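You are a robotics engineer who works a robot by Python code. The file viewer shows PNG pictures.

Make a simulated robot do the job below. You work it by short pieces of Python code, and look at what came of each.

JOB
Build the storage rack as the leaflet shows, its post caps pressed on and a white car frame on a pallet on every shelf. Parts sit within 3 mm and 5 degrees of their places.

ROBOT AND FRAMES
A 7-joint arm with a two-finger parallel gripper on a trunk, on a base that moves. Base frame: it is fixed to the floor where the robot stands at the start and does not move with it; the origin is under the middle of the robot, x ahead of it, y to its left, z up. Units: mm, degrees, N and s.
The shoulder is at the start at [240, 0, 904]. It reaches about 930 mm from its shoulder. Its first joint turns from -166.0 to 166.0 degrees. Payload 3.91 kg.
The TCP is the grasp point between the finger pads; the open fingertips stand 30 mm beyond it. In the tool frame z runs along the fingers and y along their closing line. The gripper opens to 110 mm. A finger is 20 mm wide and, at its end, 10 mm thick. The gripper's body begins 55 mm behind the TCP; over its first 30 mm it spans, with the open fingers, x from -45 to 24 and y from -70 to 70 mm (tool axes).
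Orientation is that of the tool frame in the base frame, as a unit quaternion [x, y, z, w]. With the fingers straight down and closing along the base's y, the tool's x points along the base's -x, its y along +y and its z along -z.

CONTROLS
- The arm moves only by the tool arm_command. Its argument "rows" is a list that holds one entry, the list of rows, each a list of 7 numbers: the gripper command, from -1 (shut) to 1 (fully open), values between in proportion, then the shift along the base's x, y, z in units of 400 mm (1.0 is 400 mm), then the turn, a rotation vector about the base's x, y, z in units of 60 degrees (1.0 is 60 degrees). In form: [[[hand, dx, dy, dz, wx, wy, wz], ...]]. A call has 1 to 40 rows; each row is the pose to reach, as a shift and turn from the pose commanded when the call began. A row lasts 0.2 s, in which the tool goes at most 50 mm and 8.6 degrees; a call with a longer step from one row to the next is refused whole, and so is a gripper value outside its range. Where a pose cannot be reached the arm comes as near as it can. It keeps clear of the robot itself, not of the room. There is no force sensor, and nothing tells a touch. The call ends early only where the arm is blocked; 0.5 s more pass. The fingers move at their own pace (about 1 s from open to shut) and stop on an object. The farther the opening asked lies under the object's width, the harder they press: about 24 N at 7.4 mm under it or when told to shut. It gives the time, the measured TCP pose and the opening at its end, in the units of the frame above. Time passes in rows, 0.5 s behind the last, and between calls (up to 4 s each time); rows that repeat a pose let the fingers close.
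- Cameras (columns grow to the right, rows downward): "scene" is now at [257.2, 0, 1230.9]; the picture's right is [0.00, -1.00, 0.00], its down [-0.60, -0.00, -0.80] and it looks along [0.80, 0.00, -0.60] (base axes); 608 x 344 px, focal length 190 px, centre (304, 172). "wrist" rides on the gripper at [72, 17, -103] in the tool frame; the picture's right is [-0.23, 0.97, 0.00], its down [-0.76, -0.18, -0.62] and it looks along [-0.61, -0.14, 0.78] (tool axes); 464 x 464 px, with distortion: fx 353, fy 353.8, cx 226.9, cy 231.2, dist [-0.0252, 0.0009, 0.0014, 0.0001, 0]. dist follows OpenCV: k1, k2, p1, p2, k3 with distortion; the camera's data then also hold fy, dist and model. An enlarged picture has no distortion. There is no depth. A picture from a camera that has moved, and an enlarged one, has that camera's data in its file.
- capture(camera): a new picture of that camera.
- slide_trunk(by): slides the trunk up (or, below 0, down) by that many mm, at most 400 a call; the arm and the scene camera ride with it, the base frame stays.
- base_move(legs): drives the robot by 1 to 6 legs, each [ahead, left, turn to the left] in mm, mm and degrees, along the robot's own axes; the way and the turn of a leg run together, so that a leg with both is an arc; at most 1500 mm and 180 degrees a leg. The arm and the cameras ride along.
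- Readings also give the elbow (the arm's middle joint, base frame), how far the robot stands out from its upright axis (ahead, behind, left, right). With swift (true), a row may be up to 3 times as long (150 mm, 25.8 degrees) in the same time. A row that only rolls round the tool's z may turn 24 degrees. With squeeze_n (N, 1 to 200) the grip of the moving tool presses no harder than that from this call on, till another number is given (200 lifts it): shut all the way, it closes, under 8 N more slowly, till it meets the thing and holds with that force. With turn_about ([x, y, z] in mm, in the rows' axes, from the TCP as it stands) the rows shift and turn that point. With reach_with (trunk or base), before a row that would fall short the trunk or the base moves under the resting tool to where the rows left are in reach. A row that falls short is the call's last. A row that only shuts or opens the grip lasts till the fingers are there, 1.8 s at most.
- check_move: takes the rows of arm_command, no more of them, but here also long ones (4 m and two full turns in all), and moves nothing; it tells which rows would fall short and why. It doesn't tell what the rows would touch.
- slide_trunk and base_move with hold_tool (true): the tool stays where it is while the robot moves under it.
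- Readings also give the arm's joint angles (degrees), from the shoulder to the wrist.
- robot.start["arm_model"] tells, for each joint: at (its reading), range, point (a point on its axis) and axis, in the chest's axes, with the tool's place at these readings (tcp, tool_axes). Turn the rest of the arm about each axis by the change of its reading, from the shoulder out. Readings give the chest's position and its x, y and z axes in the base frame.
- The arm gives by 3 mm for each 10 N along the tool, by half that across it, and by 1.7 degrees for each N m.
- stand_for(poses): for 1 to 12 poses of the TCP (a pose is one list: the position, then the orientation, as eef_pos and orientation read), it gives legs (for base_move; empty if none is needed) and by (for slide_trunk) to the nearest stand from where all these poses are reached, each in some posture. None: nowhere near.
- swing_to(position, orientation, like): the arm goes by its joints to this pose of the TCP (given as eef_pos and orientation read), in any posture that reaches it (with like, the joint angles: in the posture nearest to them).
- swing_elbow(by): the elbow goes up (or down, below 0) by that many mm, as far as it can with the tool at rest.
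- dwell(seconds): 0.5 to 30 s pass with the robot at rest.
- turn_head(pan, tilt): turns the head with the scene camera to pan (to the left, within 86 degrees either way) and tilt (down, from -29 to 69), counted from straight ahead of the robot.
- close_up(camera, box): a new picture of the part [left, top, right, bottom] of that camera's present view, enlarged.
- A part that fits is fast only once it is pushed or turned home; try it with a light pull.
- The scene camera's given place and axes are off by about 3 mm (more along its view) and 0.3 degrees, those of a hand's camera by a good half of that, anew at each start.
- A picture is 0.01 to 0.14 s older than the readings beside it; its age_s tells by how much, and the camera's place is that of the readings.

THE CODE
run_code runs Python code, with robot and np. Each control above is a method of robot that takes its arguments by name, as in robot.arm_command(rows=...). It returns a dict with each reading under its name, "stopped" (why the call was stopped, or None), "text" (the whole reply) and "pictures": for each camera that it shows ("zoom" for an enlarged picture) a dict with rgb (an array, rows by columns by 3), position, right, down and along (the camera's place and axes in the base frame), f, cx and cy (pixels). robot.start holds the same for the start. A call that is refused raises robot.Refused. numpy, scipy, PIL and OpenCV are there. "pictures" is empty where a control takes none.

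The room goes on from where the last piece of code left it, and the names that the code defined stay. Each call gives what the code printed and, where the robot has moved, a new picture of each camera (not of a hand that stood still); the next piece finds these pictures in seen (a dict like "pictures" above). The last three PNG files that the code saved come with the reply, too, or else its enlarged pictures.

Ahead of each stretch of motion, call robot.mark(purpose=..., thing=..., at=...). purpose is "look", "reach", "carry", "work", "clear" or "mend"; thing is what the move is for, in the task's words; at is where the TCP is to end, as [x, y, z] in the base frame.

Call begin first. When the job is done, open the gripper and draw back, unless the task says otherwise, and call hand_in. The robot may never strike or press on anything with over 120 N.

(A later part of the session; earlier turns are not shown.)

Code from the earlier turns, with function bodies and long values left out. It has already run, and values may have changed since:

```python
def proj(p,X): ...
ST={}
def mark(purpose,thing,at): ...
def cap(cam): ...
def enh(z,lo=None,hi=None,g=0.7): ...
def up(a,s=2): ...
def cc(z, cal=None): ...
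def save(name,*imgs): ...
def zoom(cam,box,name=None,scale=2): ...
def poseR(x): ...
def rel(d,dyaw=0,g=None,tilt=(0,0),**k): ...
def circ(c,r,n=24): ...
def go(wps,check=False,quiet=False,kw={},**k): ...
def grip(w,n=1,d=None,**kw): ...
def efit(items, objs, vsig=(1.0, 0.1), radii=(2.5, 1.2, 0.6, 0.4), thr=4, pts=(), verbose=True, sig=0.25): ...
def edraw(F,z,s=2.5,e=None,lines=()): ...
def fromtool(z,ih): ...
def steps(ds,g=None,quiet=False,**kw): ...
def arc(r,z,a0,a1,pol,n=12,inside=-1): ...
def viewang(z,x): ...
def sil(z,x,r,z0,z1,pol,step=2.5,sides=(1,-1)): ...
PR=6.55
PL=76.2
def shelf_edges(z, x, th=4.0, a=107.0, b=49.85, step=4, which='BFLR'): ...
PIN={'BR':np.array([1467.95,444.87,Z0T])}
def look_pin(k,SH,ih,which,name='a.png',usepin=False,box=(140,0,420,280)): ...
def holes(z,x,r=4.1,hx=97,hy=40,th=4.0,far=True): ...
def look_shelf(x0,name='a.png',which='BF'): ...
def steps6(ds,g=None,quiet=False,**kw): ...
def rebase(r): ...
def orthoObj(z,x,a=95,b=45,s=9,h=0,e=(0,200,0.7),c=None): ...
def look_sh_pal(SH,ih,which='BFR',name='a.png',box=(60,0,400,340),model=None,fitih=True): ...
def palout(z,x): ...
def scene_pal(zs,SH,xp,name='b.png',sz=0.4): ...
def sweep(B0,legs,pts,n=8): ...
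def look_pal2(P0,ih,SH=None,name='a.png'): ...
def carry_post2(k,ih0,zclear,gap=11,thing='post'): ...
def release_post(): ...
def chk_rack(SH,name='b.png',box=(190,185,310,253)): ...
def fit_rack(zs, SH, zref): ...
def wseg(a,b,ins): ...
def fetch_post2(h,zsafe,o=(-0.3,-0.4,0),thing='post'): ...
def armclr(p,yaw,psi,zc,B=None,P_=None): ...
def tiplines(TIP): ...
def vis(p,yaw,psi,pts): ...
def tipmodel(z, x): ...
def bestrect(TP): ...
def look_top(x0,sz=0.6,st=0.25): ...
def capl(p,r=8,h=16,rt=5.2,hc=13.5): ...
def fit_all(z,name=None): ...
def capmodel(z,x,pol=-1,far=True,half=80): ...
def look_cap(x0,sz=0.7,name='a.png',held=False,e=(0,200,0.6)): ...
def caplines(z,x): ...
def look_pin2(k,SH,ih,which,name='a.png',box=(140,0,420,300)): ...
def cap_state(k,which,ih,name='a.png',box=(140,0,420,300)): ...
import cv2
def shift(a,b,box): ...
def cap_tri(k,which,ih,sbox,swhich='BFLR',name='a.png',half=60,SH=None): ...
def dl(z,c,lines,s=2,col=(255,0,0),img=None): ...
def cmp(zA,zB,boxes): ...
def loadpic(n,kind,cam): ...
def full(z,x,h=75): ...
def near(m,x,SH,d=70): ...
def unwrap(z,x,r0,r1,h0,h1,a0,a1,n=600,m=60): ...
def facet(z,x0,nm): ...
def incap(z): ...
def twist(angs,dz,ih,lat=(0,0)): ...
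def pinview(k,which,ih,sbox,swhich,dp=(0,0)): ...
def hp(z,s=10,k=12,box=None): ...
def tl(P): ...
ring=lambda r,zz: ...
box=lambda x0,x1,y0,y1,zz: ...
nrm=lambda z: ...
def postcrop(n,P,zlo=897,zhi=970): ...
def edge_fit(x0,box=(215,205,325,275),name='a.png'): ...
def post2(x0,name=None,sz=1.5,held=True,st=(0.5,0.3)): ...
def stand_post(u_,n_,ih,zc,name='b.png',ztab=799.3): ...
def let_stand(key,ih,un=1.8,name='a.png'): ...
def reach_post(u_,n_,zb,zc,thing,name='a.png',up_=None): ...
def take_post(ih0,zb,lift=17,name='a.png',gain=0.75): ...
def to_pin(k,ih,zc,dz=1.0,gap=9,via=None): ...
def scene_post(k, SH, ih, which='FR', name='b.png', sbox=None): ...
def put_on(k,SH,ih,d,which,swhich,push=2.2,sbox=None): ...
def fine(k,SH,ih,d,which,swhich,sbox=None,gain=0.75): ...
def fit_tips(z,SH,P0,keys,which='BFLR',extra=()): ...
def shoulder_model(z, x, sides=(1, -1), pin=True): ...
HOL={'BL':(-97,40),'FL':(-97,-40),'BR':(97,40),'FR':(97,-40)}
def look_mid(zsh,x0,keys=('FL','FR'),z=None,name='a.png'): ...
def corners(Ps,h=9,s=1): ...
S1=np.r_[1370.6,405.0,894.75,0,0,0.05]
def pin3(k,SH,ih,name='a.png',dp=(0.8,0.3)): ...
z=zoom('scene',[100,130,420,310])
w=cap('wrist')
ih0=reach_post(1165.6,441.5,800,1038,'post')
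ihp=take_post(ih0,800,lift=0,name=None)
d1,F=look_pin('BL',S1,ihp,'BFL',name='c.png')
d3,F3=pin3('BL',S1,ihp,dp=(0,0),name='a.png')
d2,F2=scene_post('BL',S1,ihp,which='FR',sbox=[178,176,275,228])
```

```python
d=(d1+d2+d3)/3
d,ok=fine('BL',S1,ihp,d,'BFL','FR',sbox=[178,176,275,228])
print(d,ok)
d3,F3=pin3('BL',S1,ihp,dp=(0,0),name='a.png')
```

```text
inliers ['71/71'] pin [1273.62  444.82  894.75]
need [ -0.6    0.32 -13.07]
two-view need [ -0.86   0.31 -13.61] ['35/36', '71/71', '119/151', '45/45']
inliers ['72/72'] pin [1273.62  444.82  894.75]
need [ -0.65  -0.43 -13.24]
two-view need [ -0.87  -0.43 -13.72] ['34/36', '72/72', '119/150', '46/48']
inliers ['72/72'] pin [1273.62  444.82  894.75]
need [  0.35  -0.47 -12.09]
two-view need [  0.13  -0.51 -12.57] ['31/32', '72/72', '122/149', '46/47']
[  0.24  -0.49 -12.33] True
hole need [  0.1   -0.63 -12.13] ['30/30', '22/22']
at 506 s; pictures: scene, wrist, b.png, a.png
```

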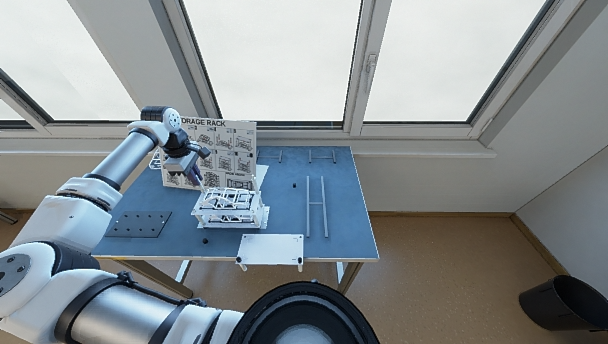

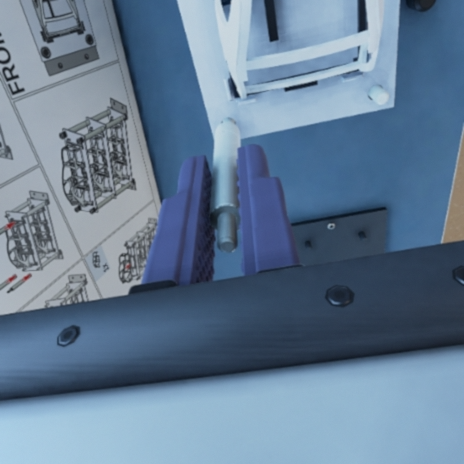

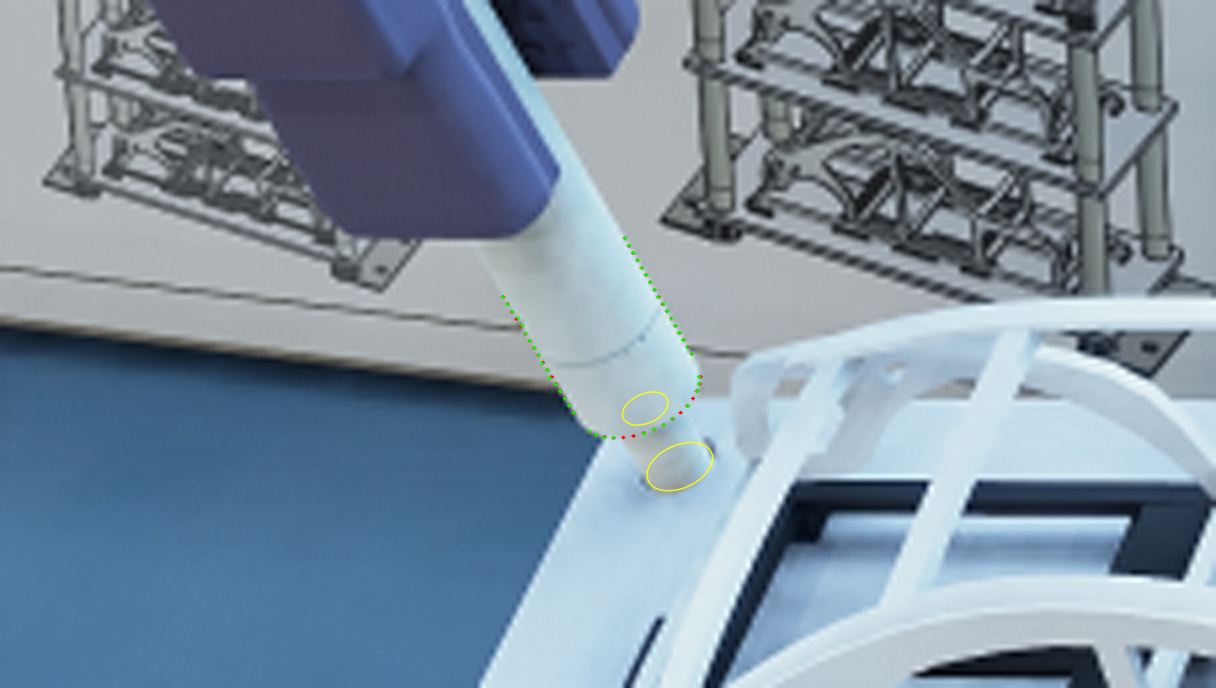

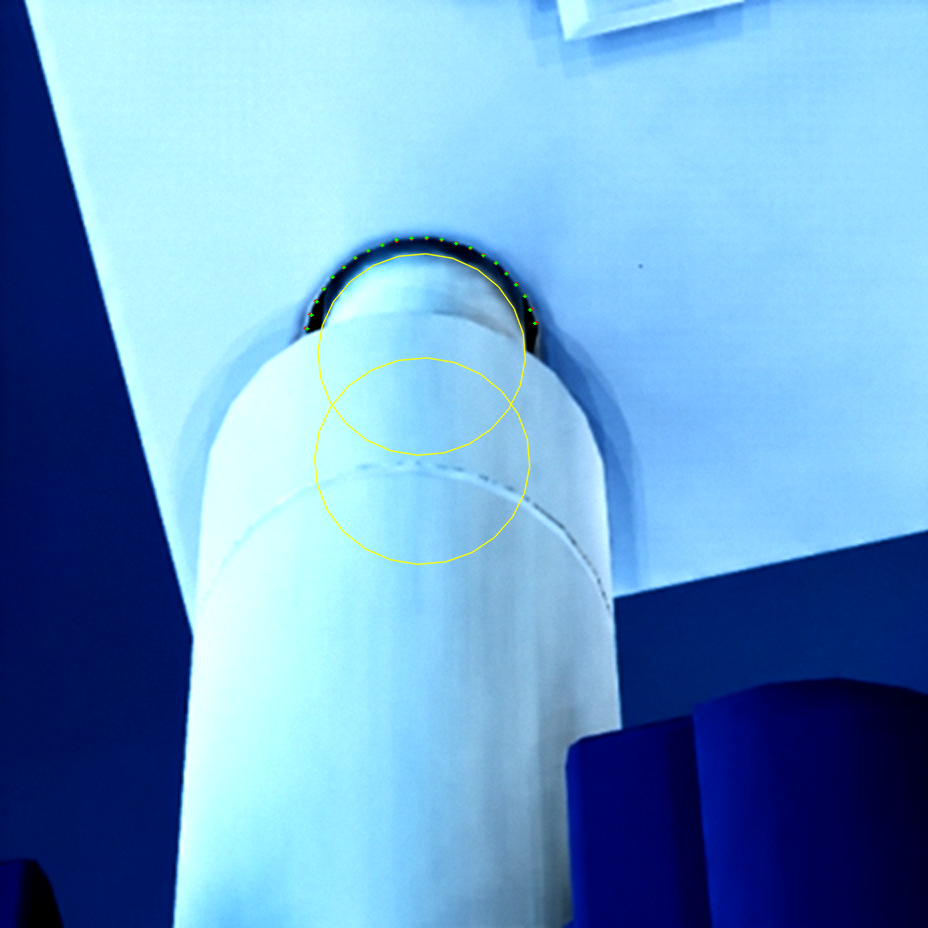

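```python
d=np.array([0.15,-0.55,-12.3])
d2=put_on('BL',S1,ihp,d,'BFL','FR',sbox=[178,176,275,228])
print(d2)
```

```text
t 507.0 p [1274.25  444.8   970.17] eef [1275.13  445.24  971.7 ] yaw -179.73 zaxis deg [-0.08  0.02] w 12.0 | q [-82.  94.  86.  87.  86.  94.  86.] elb [1290.   87. 1147.] chest z 1117.8 stopped None
   meas-cmd [-2.38 -1.82  1.19] eef-cmd [-1.5  -1.37  2.72] rot [ 0.16 -0.01  0.48]
inliers ['68/70'] pin [1273.62  444.82  894.75]
need [ 0.46  0.29 -0.41]
two-view need [ 0.32  0.23 -1.02] ['30/34', '68/70', '119/154', '48/48']
[ 0.32  0.23 -1.02]
at 507 s; pictures: scene, wrist, b.png
```

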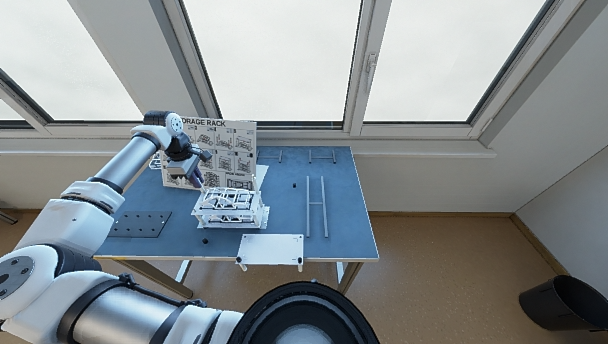

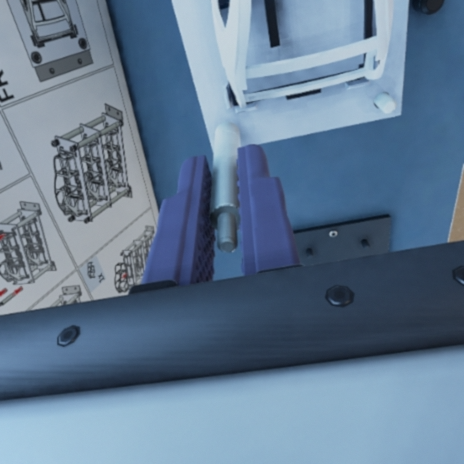

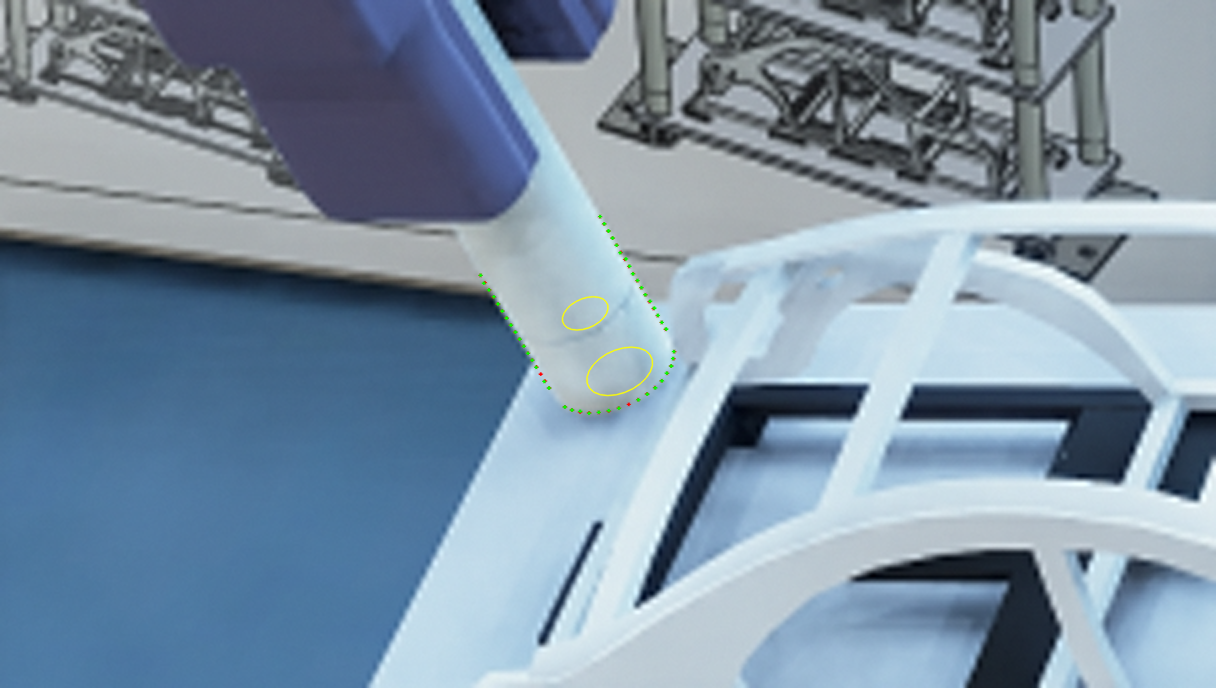

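```python
mark('clear','post',ST['p']+[0,0,66])
grip(30,d=(0,0,1.0))
p=ST['p']; tg=np.array([1527.0,286.3,875.0])
mark('mend','top shelf',(1527.0,286.3,830))
go([((p[0],p[1],1040),180,32),((1400,360,1040),180,70),((tg[0],tg[1],1000),180,110),(tg,180,110)],rad=[18,60,50],vend=10,check=True)
X0=np.array([1527.0,286.3,803.5,0,0,-0.08])
x,t=look_shelf(X0,'a.png',which='BF')
zs=zoom('scene',[225,222,315,277]); save('b.png',zs['rgb'])
```

```text
grip 30 -> 30.1 None [1276.22  444.47  968.57]
t 511.0 p [1525.63  287.83  874.36] eef [1525.88  287.17  874.4 ] yaw 179.99 zaxis deg [-0.07 -0.27] w 110.0 | q [-91.  94. 100. 142.  95.  81.  41.] elb [1277.   34. 1139.] chest z 1120.6 stopped None
   meas-cmd [-1.79 -0.61 -2.05] eef-cmd [-1.53 -1.27 -2.02] rot [-0.24  0.08  0.42]
shelf [1526.9   285.87  802.63   -0.      0.07    0.13] in tool [ 1.36  1.63 71.74] 107/108
at 511 s; pictures: scene, wrist, a.png, b.png
```

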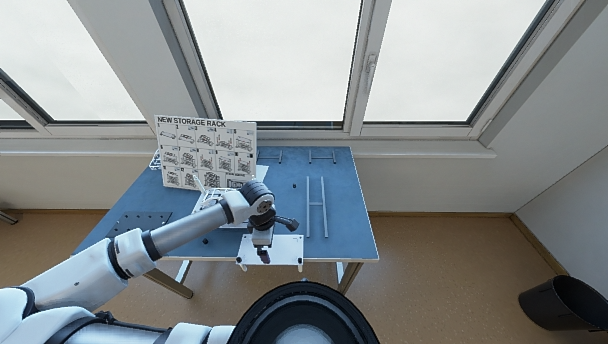

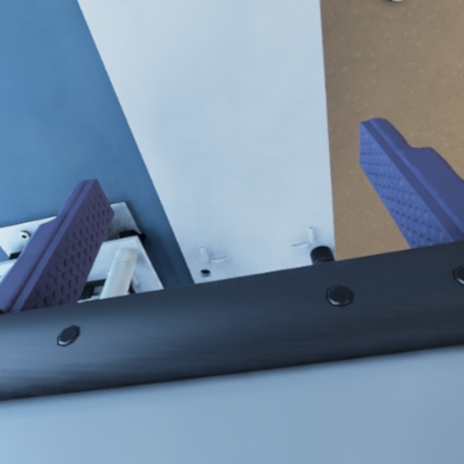

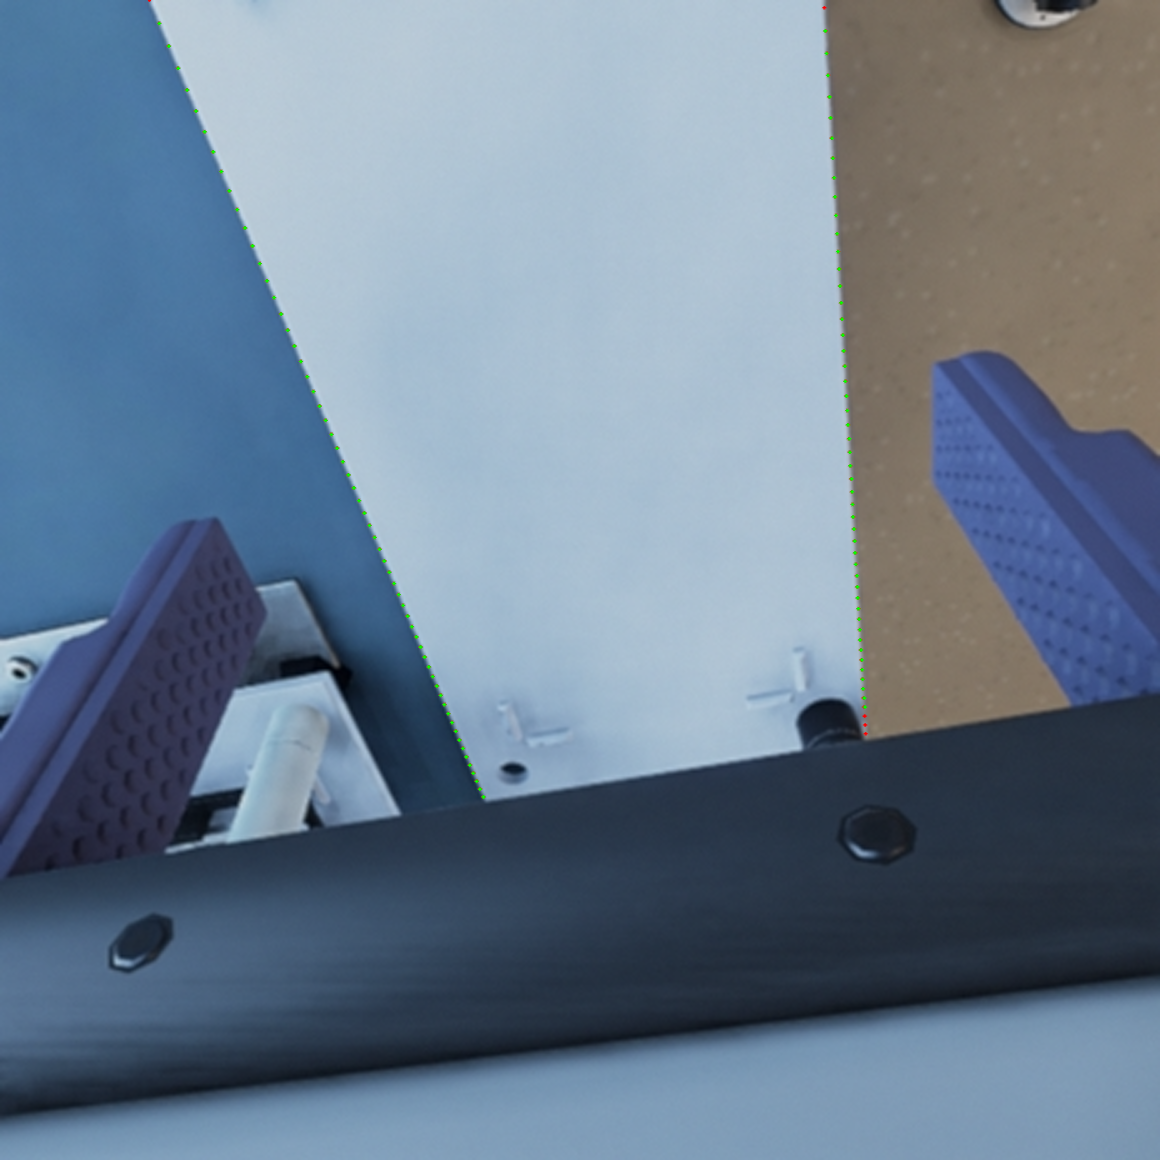

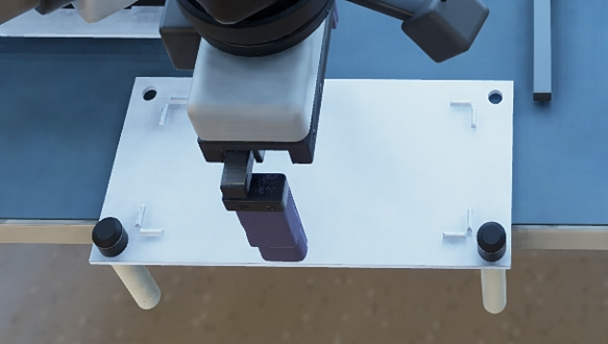

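```python
d=ST['R']@(t[0]-[0,0,27.0]); print(d)
go([rel(d)],vend=5,v=30)
x,t=look_shelf(x,'a.png',which='BF')
```

```text
[  1.31  -1.84 -44.73]
t 512.2 p [1527.34  285.86  830.02] eef [1528.51  286.    829.9 ] yaw 179.91 zaxis deg [-0.04 -0.29] w 110.0 | q [-90.  91. 107. 140. 102.  78.  40.] elb [1279.   35. 1116.] chest z 1120.6 stopped None
   meas-cmd [-1.38 -0.75 -1.66] eef-cmd [-0.2  -0.61 -1.79] rot [-0.26  0.05  0.34]
shelf [1526.91  284.99  803.12   -0.      0.06    0.05] in tool [-0.41  0.74 26.91] 83/83
at 512 s; pictures: scene, wrist, a.png
```

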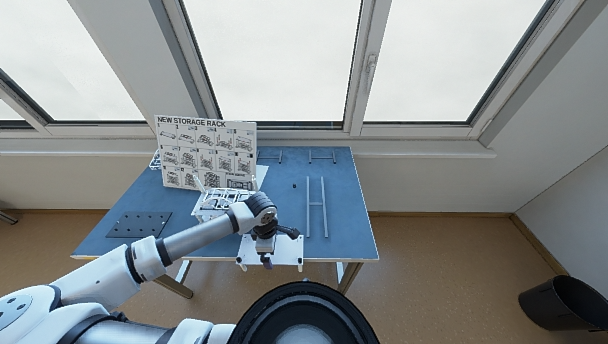

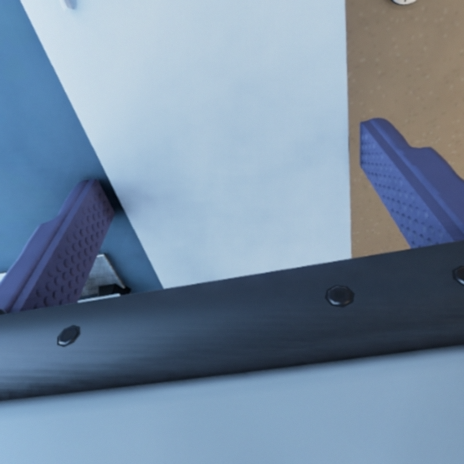

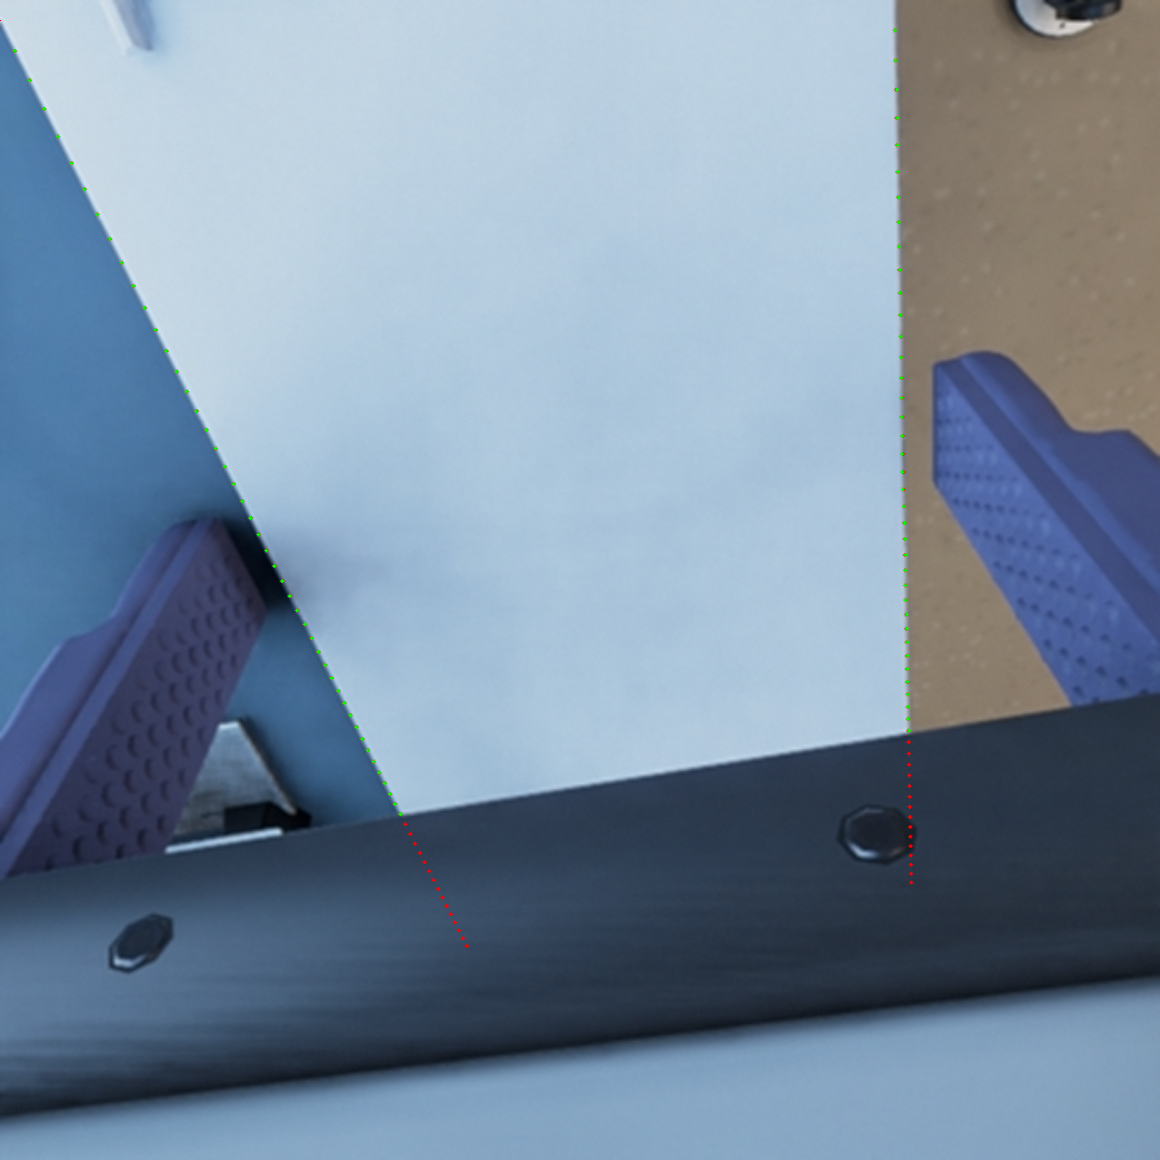

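```python
grip(90,d=(0,-0.5,-0.4))
x,t=look_shelf(x,None,which='BF')
assert 98<ST['w']<101 and t[0][2]<27.6
mark('mend','top shelf',(1370.6,405,1004))
steps([(0,-0.3*f,14*f) for f in (0.15,0.38,0.68,1)])
x[2]+=14
x,t=look_shelf(x,'a.png',which='BF')
zs=zoom('scene',[225,222,315,277]); save('b.png',zs['rgb'])
```

```text
grip 90 -> 99.4 None [1526.85  285.14  828.3 ]
shelf [1526.93  285.2   801.8    -0.01    0.04    0.08] in tool [ 0.11 -0.11 26.5 ] 82/83
t 514.3 p [1526.46  283.04  844.04] eef [1527.07  283.79  843.7 ] yaw 179.88 zaxis deg [-0.12 -0.23] w 99.4 | q [-90.  92. 105. 141. 100.  79.  40.] elb [1278.   32. 1127.] chest z 1120.6 stopped None
   meas-cmd [-2.25 -2.77 -1.25] eef-cmd [-1.65 -2.02 -1.59] rot [-0.2   0.13  0.31]
shelf [1526.88  283.01  817.51   -0.01    0.08    0.01] in tool [ 0.47 -0.08 26.52] 82/83
at 514 s; pictures: scene, wrist, a.png, b.png
```

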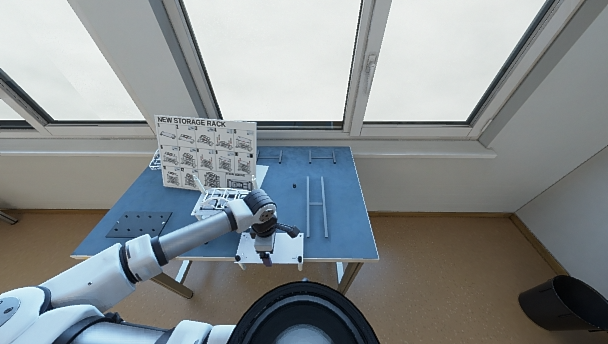

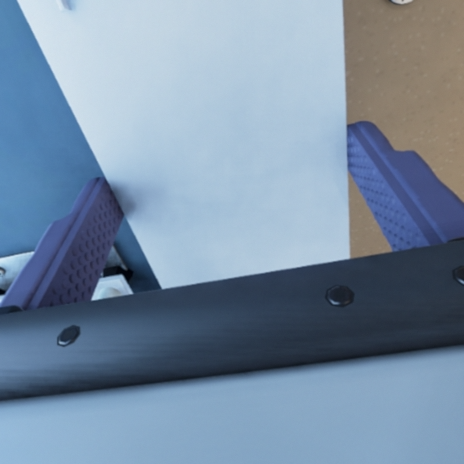

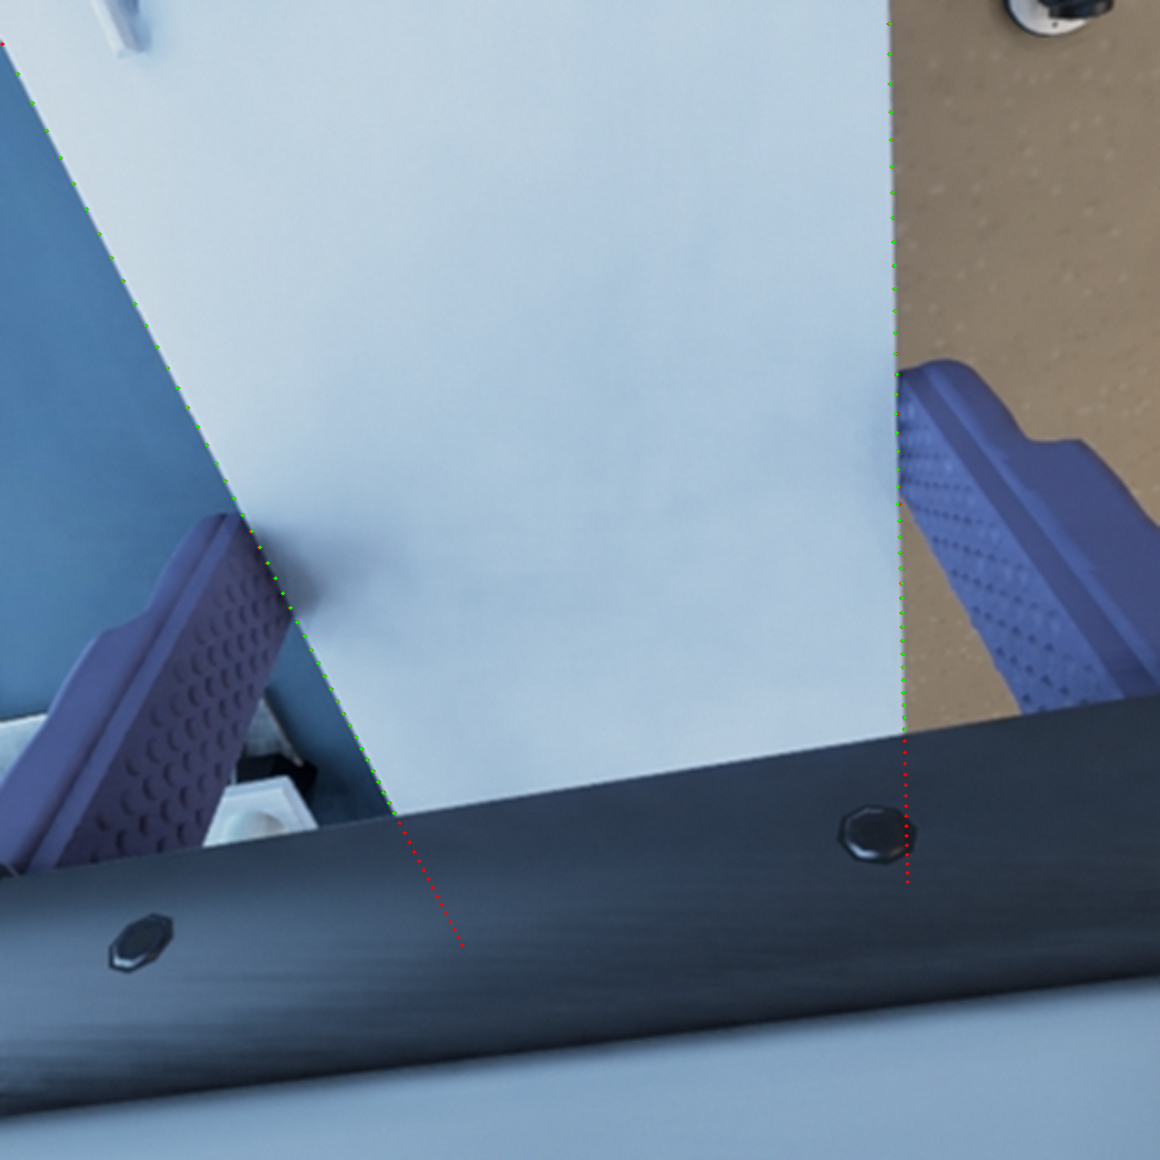

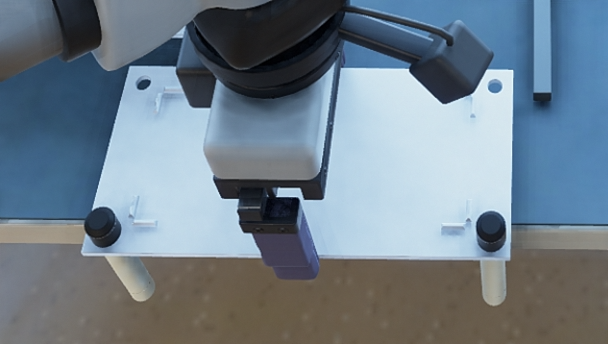

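```python
ihs=t
p=ST['p']; tg=np.array([1370.6+0.3,405.0,1031.0])
go([((p[0],p[1]-1,1010),180,90),((tg[0],tg[1],1082),180,90),(tg,180,90)],rad=[60,30],v=36,acc=0.3,vend=5,check=True)
x=fromtool(cap('wrist'),ihs); x,t=look_shelf(x,None,which='BF')
zs=zoom('scene',[178,160,285,232]); save('a.png',up(zs['rgb'],2))
```

```text
t 518.2 p [1372.19  405.03 1029.66] eef [1372.55  405.8  1029.8 ] yaw 179.91 zaxis deg [0.07 0.33] w 99.4 | q [-87. 101.  81. 106.  77.  95.  71.] elb [1287.   54. 1193.] chest z 1120.3 stopped None
   meas-cmd [-0.96 -2.74 -2.59] eef-cmd [-0.61 -1.97 -2.45] rot [0.12 0.06 0.22]
shelf [1372.72  405.19 1003.22    0.55   -0.13    0.06] in tool [ 0.49 -0.01 26.44] 78/82
at 518 s; pictures: scene, wrist, a.png
```

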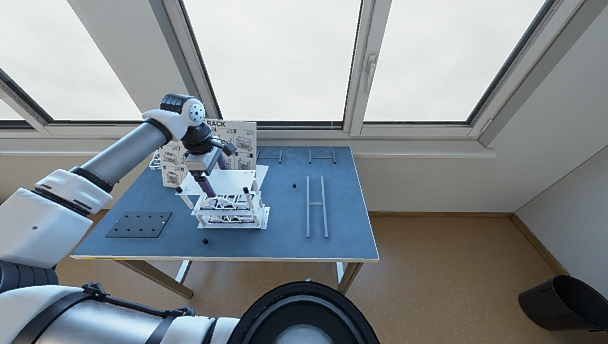

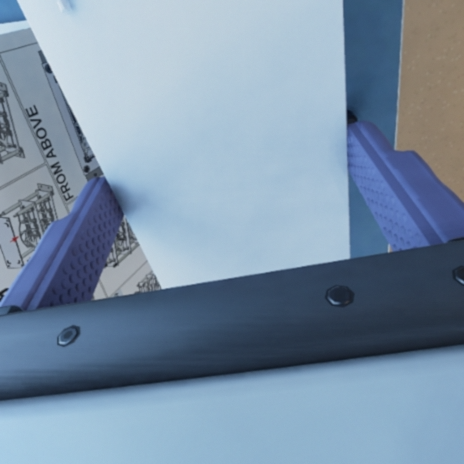

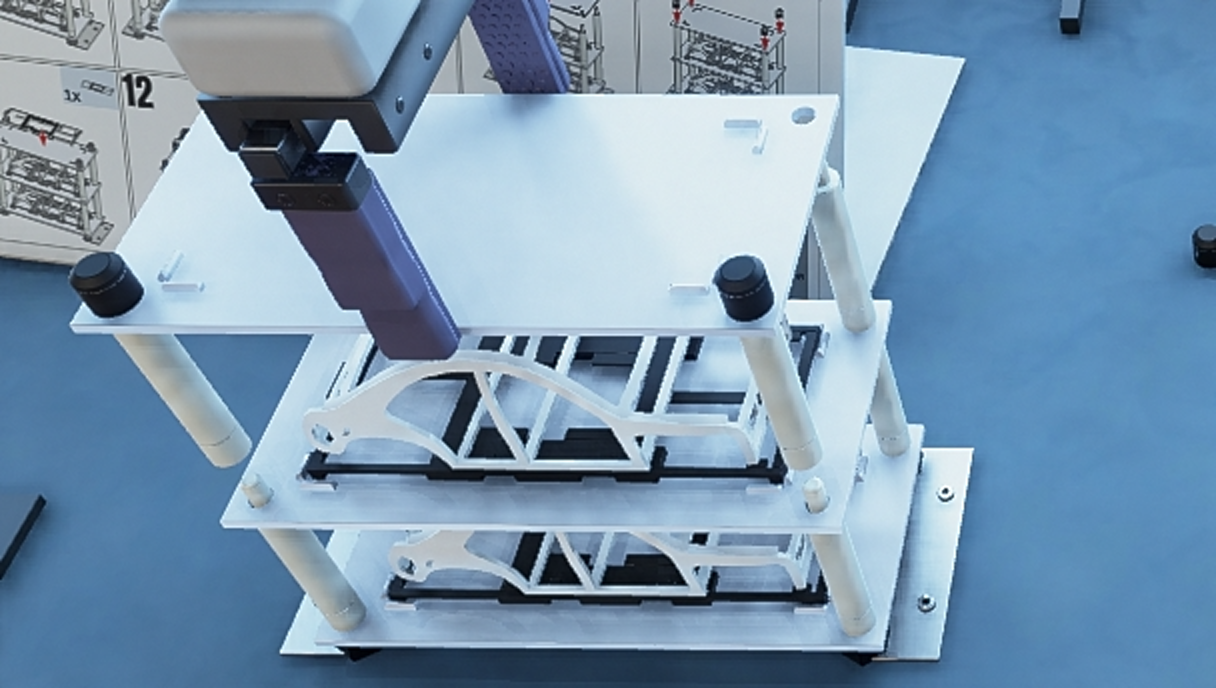

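```python
def look_top(x0,sz=2.0,name='a.png',box=(173,165,274,222),br=True,feet=True):
    z=zoom('scene',list(box)); x0=np.array(x0,float)
    it=[(z,'s1',shelf_edges(z,S1,which='FR',step=2.5)+[m for m in shelf_edges(z,S1,which='L',step=2.5) if m[1]<-5]),
        (z,'sh',shelf_edges(z,x0,which='FR',step=2.5)+[m for m in shelf_edges(z,x0,which='L',step=2.5) if -30<m[1]<10]+[m for m in shelf_edges(z,x0,which='B',step=2.5) if m[0]>40]+holes(z,x0,r=3.95)[:9])]
    ob={'s1':(S1,[0.01]*6),'sh':(x0,[2,2,sz,0.15,0.15,0.4])}
    if br:
        xb=np.r_[PIN['BR'][:2],S1[2]+PL,0,0,0]; ob['BR']=(xb,[0.8,0.8,0.05,0.01,0.01,0.01]); it.append((z,'BR',shoulder_model(z,xb,sides=(1,-1),pin=False)))
    if feet:
        for k in ('FL','FR'):
            xf=np.r_[x0[:3]+poseR(x0)@[*HOL[k],0]-[0,0,80.4],0,0,0]; a,_=viewang(z,xf)
            ob[k]=(xf,[1.5,1.5,0.8,0.5,0.5,0.001]); it.append((z,k,sil(z,xf,PR,1,50,0,1.5)+arc(PR,0,a-70,a+70,0,16)))
    F=efit(it,ob,vsig=(1.5,0.12),radii=(3,1.5,0.8,0.4),thr=2)
    s=F['sh']; print('need shelf',(S1+[0,0,80.4,0,0,0]-s).round(2))
    if br: print('BR post - hole',(F['BR'][:2]-F['_tw']('sh',[[97,40,0]])[0][:2]).round(2))
    if feet:
        for k in ('FL','FR'):
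            f=F[k][:3]; c=F['_cam'](z)['position']; zf=F['_tw']('sh',[[*HOL[k],0]])[0][2]-80.4; f2=c+(f-c)*(zf-c[2])/(f[2]-c[2]); print(k,'foot need',(PIN[k]-f2).round(2))
    if name: save(name,edraw(F,z,3,lines=[circ(PIN[k]+[0,0,10.3],2.4) for k in ('FL','FR')]))
    return F,z
x0=x-[2,0,2,0,0,0]
F,z=look_top(x0)
```

```text
s1 [1370.6   405.    894.75   -0.     -0.      0.05] sd [0.01 0.01 0.01 0.01 0.01 0.01]
sh [1370.56  405.8  1002.9     0.56   -0.11    0.13] sd [0.19 0.35 0.39 0.1  0.08 0.07]
BR [1467.09  445.7   970.95   -0.      0.     -0.  ] sd [0.16 0.37 0.05 0.01 0.01 0.01]
FL [1275.23  364.99  920.24    0.33   -0.22    0.  ] sd [0.5  0.48 0.69 0.35 0.38 0.  ]
FR [1467.84  367.15  920.92   -0.05    0.09    0.  ] sd [0.28 0.5  0.73 0.45 0.26 0.  ]
 views [('scene', [0.96, 0.25, 0.14, -0.01, -0.04, -0.04])]
 edges [('scene', 's1', '155/189/197', 0.09), ('scene', 'sh', '183/191/229', 0.05), ('scene', 'BR', '20/38/58', 0.24), ('scene', 'FL', '69/71/80', 0.05), ('scene', 'FR', '56/78/80', 0.1)] pts []
need shelf [  0.04  -0.8  -27.75  -0.56   0.11  -0.08]
BR post - hole [-0.38 -0.32]
FL foot need [ -2.75   1.16 -27.17]
FR foot need [ -0.73  -1.02 -27.55]
at 518 s; pictures: a.png
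```

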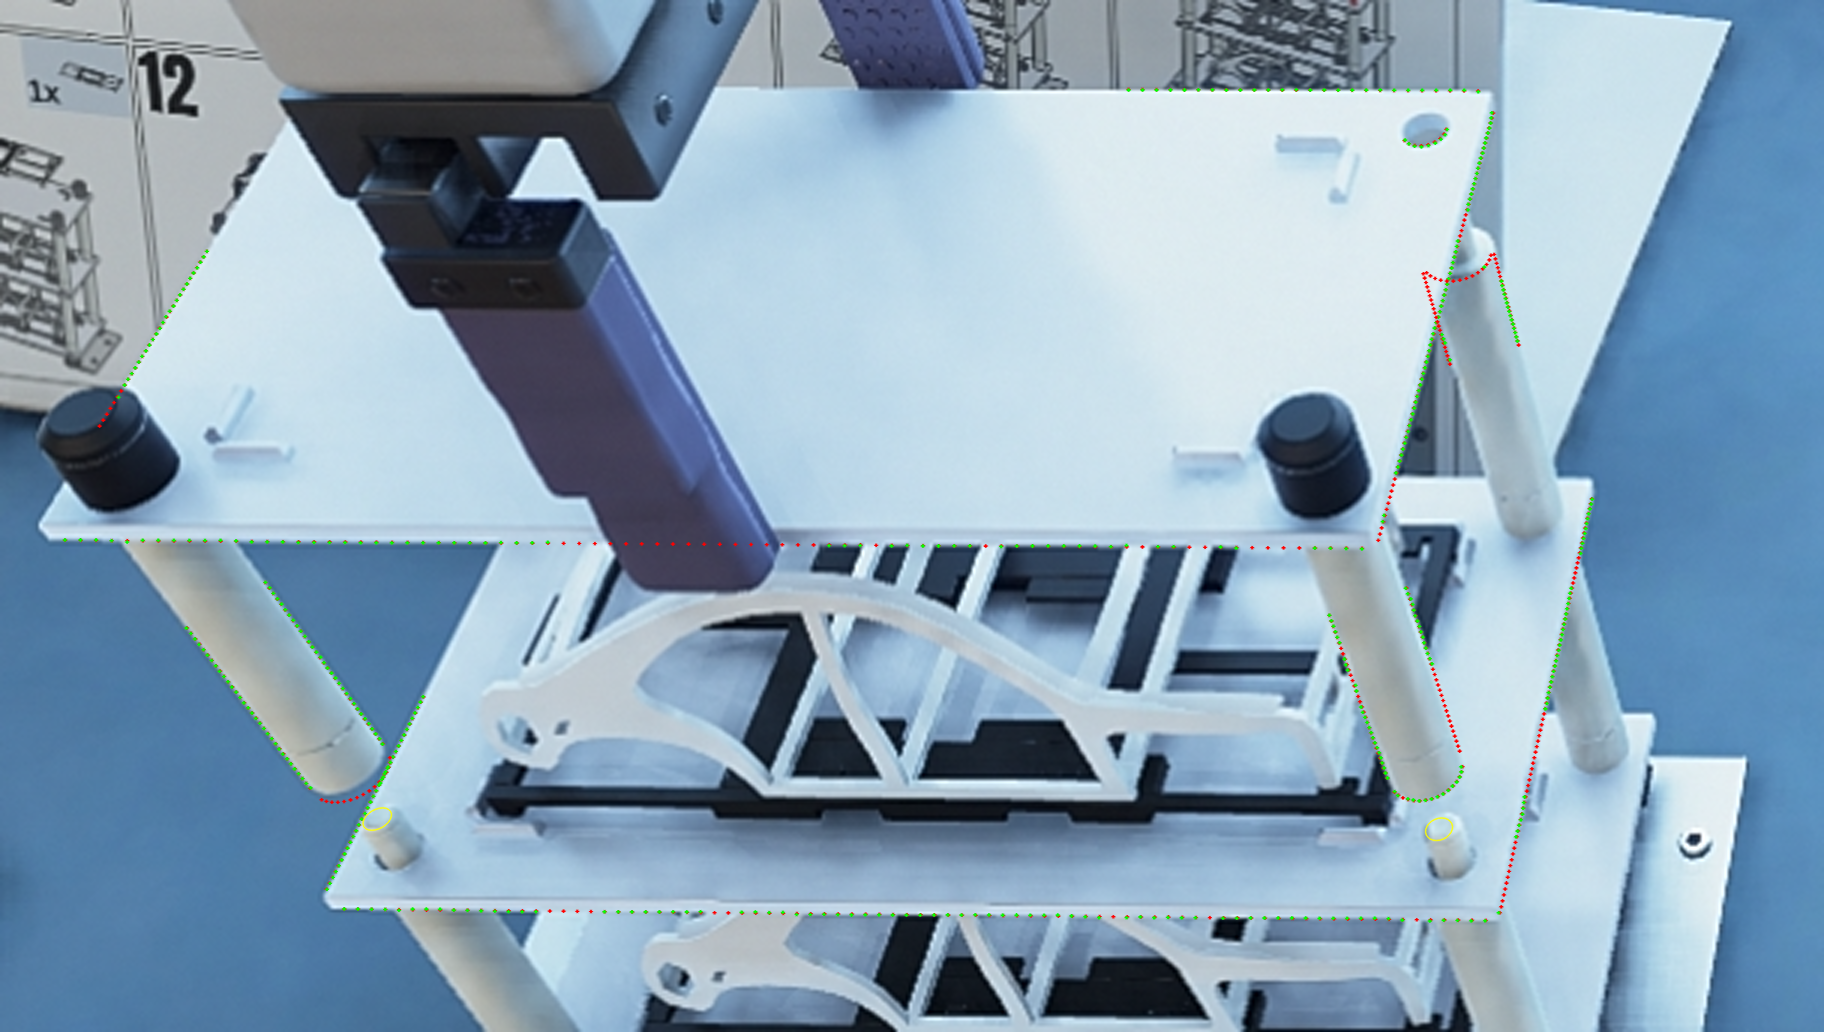

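```python
steps6([np.array([0,-0.5,-10.3,-0.4,0.08,-0.05])*f for f in (0.35,0.72,1)])
def look_top2(x0,sz=2.0,name='a.png',box=(173,165,274,222)):
    z=zoom('scene',list(box)); x0=np.array(x0,float)
    it=[(z,'s1',shelf_edges(z,S1,which='F',step=2.5)+[m for m in shelf_edges(z,S1,which='L',step=2.5) if m[1]<-30 or -12<m[1]<0]+shelf_edges(z,S1,which='R',step=2.5)),
        (z,'sh',shelf_edges(z,x0,which='FR',step=2.5)+[m for m in shelf_edges(z,x0,which='L',step=2.5) if -20<m[1]<10]+[m for m in shelf_edges(z,x0,which='B',step=2.5) if m[0]>40]+holes(z,x0,r=3.95)[:9])]
    ob={'s1':(S1,[0.01]*6),'sh':(x0,[2,2,sz,0.15,0.15,0.4])}
    F=efit(it,ob,vsig=(1.5,0.12),radii=(3,1.5,0.8,0.4),thr=2,verbose=False); s=F['sh']
    print('shelf',s,'need',(S1+[0,0,80.4,0,0,0]-s).round(2),[f'{(abs(e)<0.25).sum()}/{len(e)}' for e in F['_er']])
    # enlarged corners with the model drawn in
    ims=[]; c=F['_cam'](z)
    for k in ('FL','FR','BR'):
        top=F['_tw']('sh',[[*HOL[k],0]])[0]; foot=F['_tw']('sh',[[*HOL[k],-80.4]])[0]
        P=PIN[k]+[0,0,12] if k[0]=='F' else top-[0,0,10]
        u=proj(cc(cap('scene')),P[None])[0]; zz=zoom('scene',[u[0]-14.2,u[1]-8,u[0]+14.2,u[1]+8]); c2=F['_cam'](zz)
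        a=up(enh(zz,90,255,1.5),2).copy(); b=a.copy()
        L=[circ(foot,PR),circ(PIN[k]+[0,0,10.3],2.4),circ(PIN[k],4.0)] if k[0]=='F' else [circ(top,4.0),circ(PIN[k]+[0,0,PL],PR),circ(PIN[k]+[0,0,PL],3.5)]
        for l in L: cv2.polylines(b,[np.round(((proj(c2,l)+0.5)*2-0.5)*16).astype(np.int32)],False,(255,60,0),1,cv2.LINE_AA,4)
        ims.append(np.vstack([a[:,330:886],b[:,330:886]]))
    if name: save(name,np.hstack(ims))
    return F,z
x=fromtool(cap('wrist'),ihs); x,t=look_shelf(x,None,which='BF')
F,z=look_top2(x-[2,-0.5,0.5,0,0,0])
```

```text
t 519.1 p [1373.34  404.66 1020.36] eef [1371.89  405.15 1021.7 ] yaw 179.92 zaxis deg [ 0.21 -0.12] w 99.4 | q [-87. 100.  82. 106.  78.  95.  71.] elb [1288.   55. 1187.] chest z 1120.3 stopped None
   meas-cmd [ 0.18 -2.61 -1.59] eef-cmd [-1.26 -2.12 -0.25] rot [ 0.08 -0.16  0.28]
shelf [1373.91  404.66  993.93    0.11   -0.25    0.05] in tool [ 0.48 -0.06 26.43] 80/82
shelf [1369.98  404.53  993.62    0.07   -0.18    0.14] need [  0.62   0.47 -18.47  -0.07   0.18  -0.09] ['146/176', '161/175']
at 519 s; pictures: scene, wrist, a.png
```

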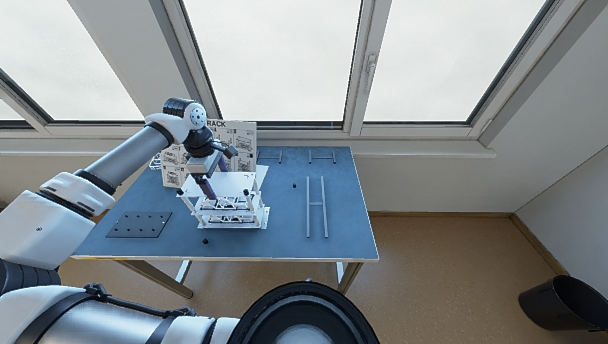

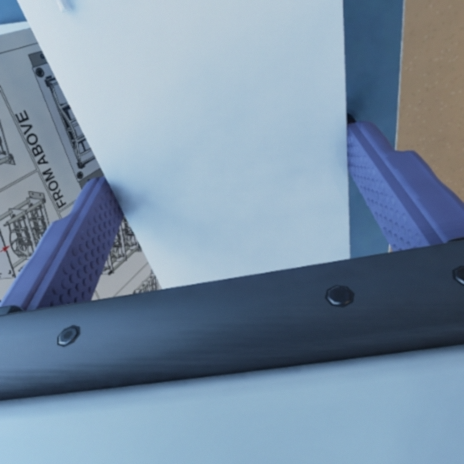

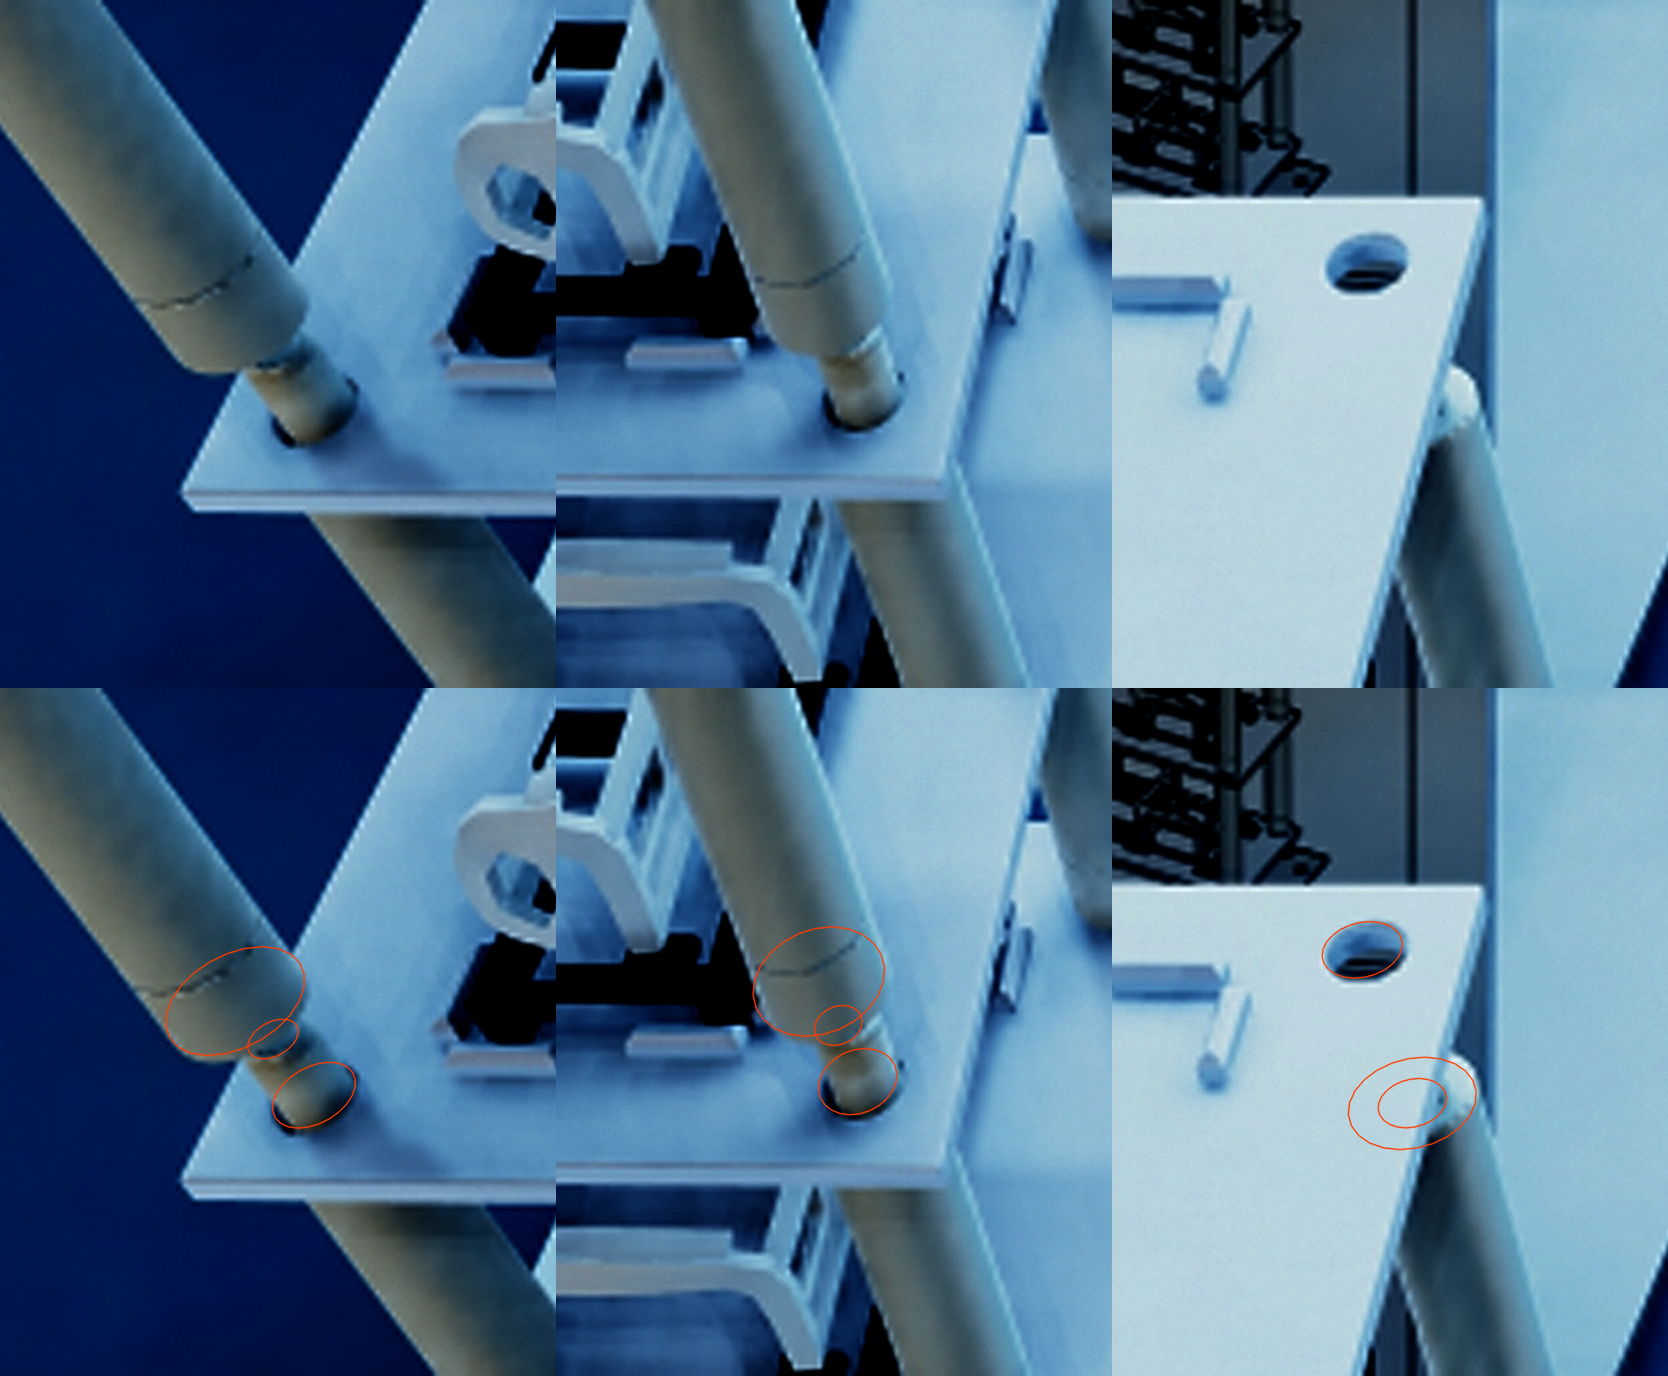

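```python
steps6([np.array([0.55,0.35,-2.6,0,0.08,-0.03])*f for f in (0.6,1)])
x=fromtool(cap('wrist'),ihs); x,t=look_shelf(x,None,which='BF')
F,z=look_top2(np.r_[F['sh'][:2]+[0.5,0.3],F['sh'][2]-2.6,x[3:]])
```

```text
t 519.7 p [1371.61  406.65 1018.31] eef [1372.32  405.78 1018.9 ] yaw 179.81 zaxis deg [ 0.14 -0.23] w 99.4 | q [-87. 100.  82. 106.  78.  95.  71.] elb [1288.   54. 1188.] chest z 1120.3 stopped None
   meas-cmd [-2.1  -0.97 -1.04] eef-cmd [-1.38 -1.84 -0.45] rot [-0.03 -0.17  0.2 ]
shelf [1372.17  406.55  991.86    0.     -0.2    -0.04] in tool [ 0.49 -0.01 26.45] 78/83
shelf [1370.17  406.18  990.9     0.01   -0.14    0.17] need [  0.43  -1.18 -15.75  -0.01   0.14  -0.12] ['143/178', '160/176']
at 520 s; pictures: scene, wrist, a.png
```

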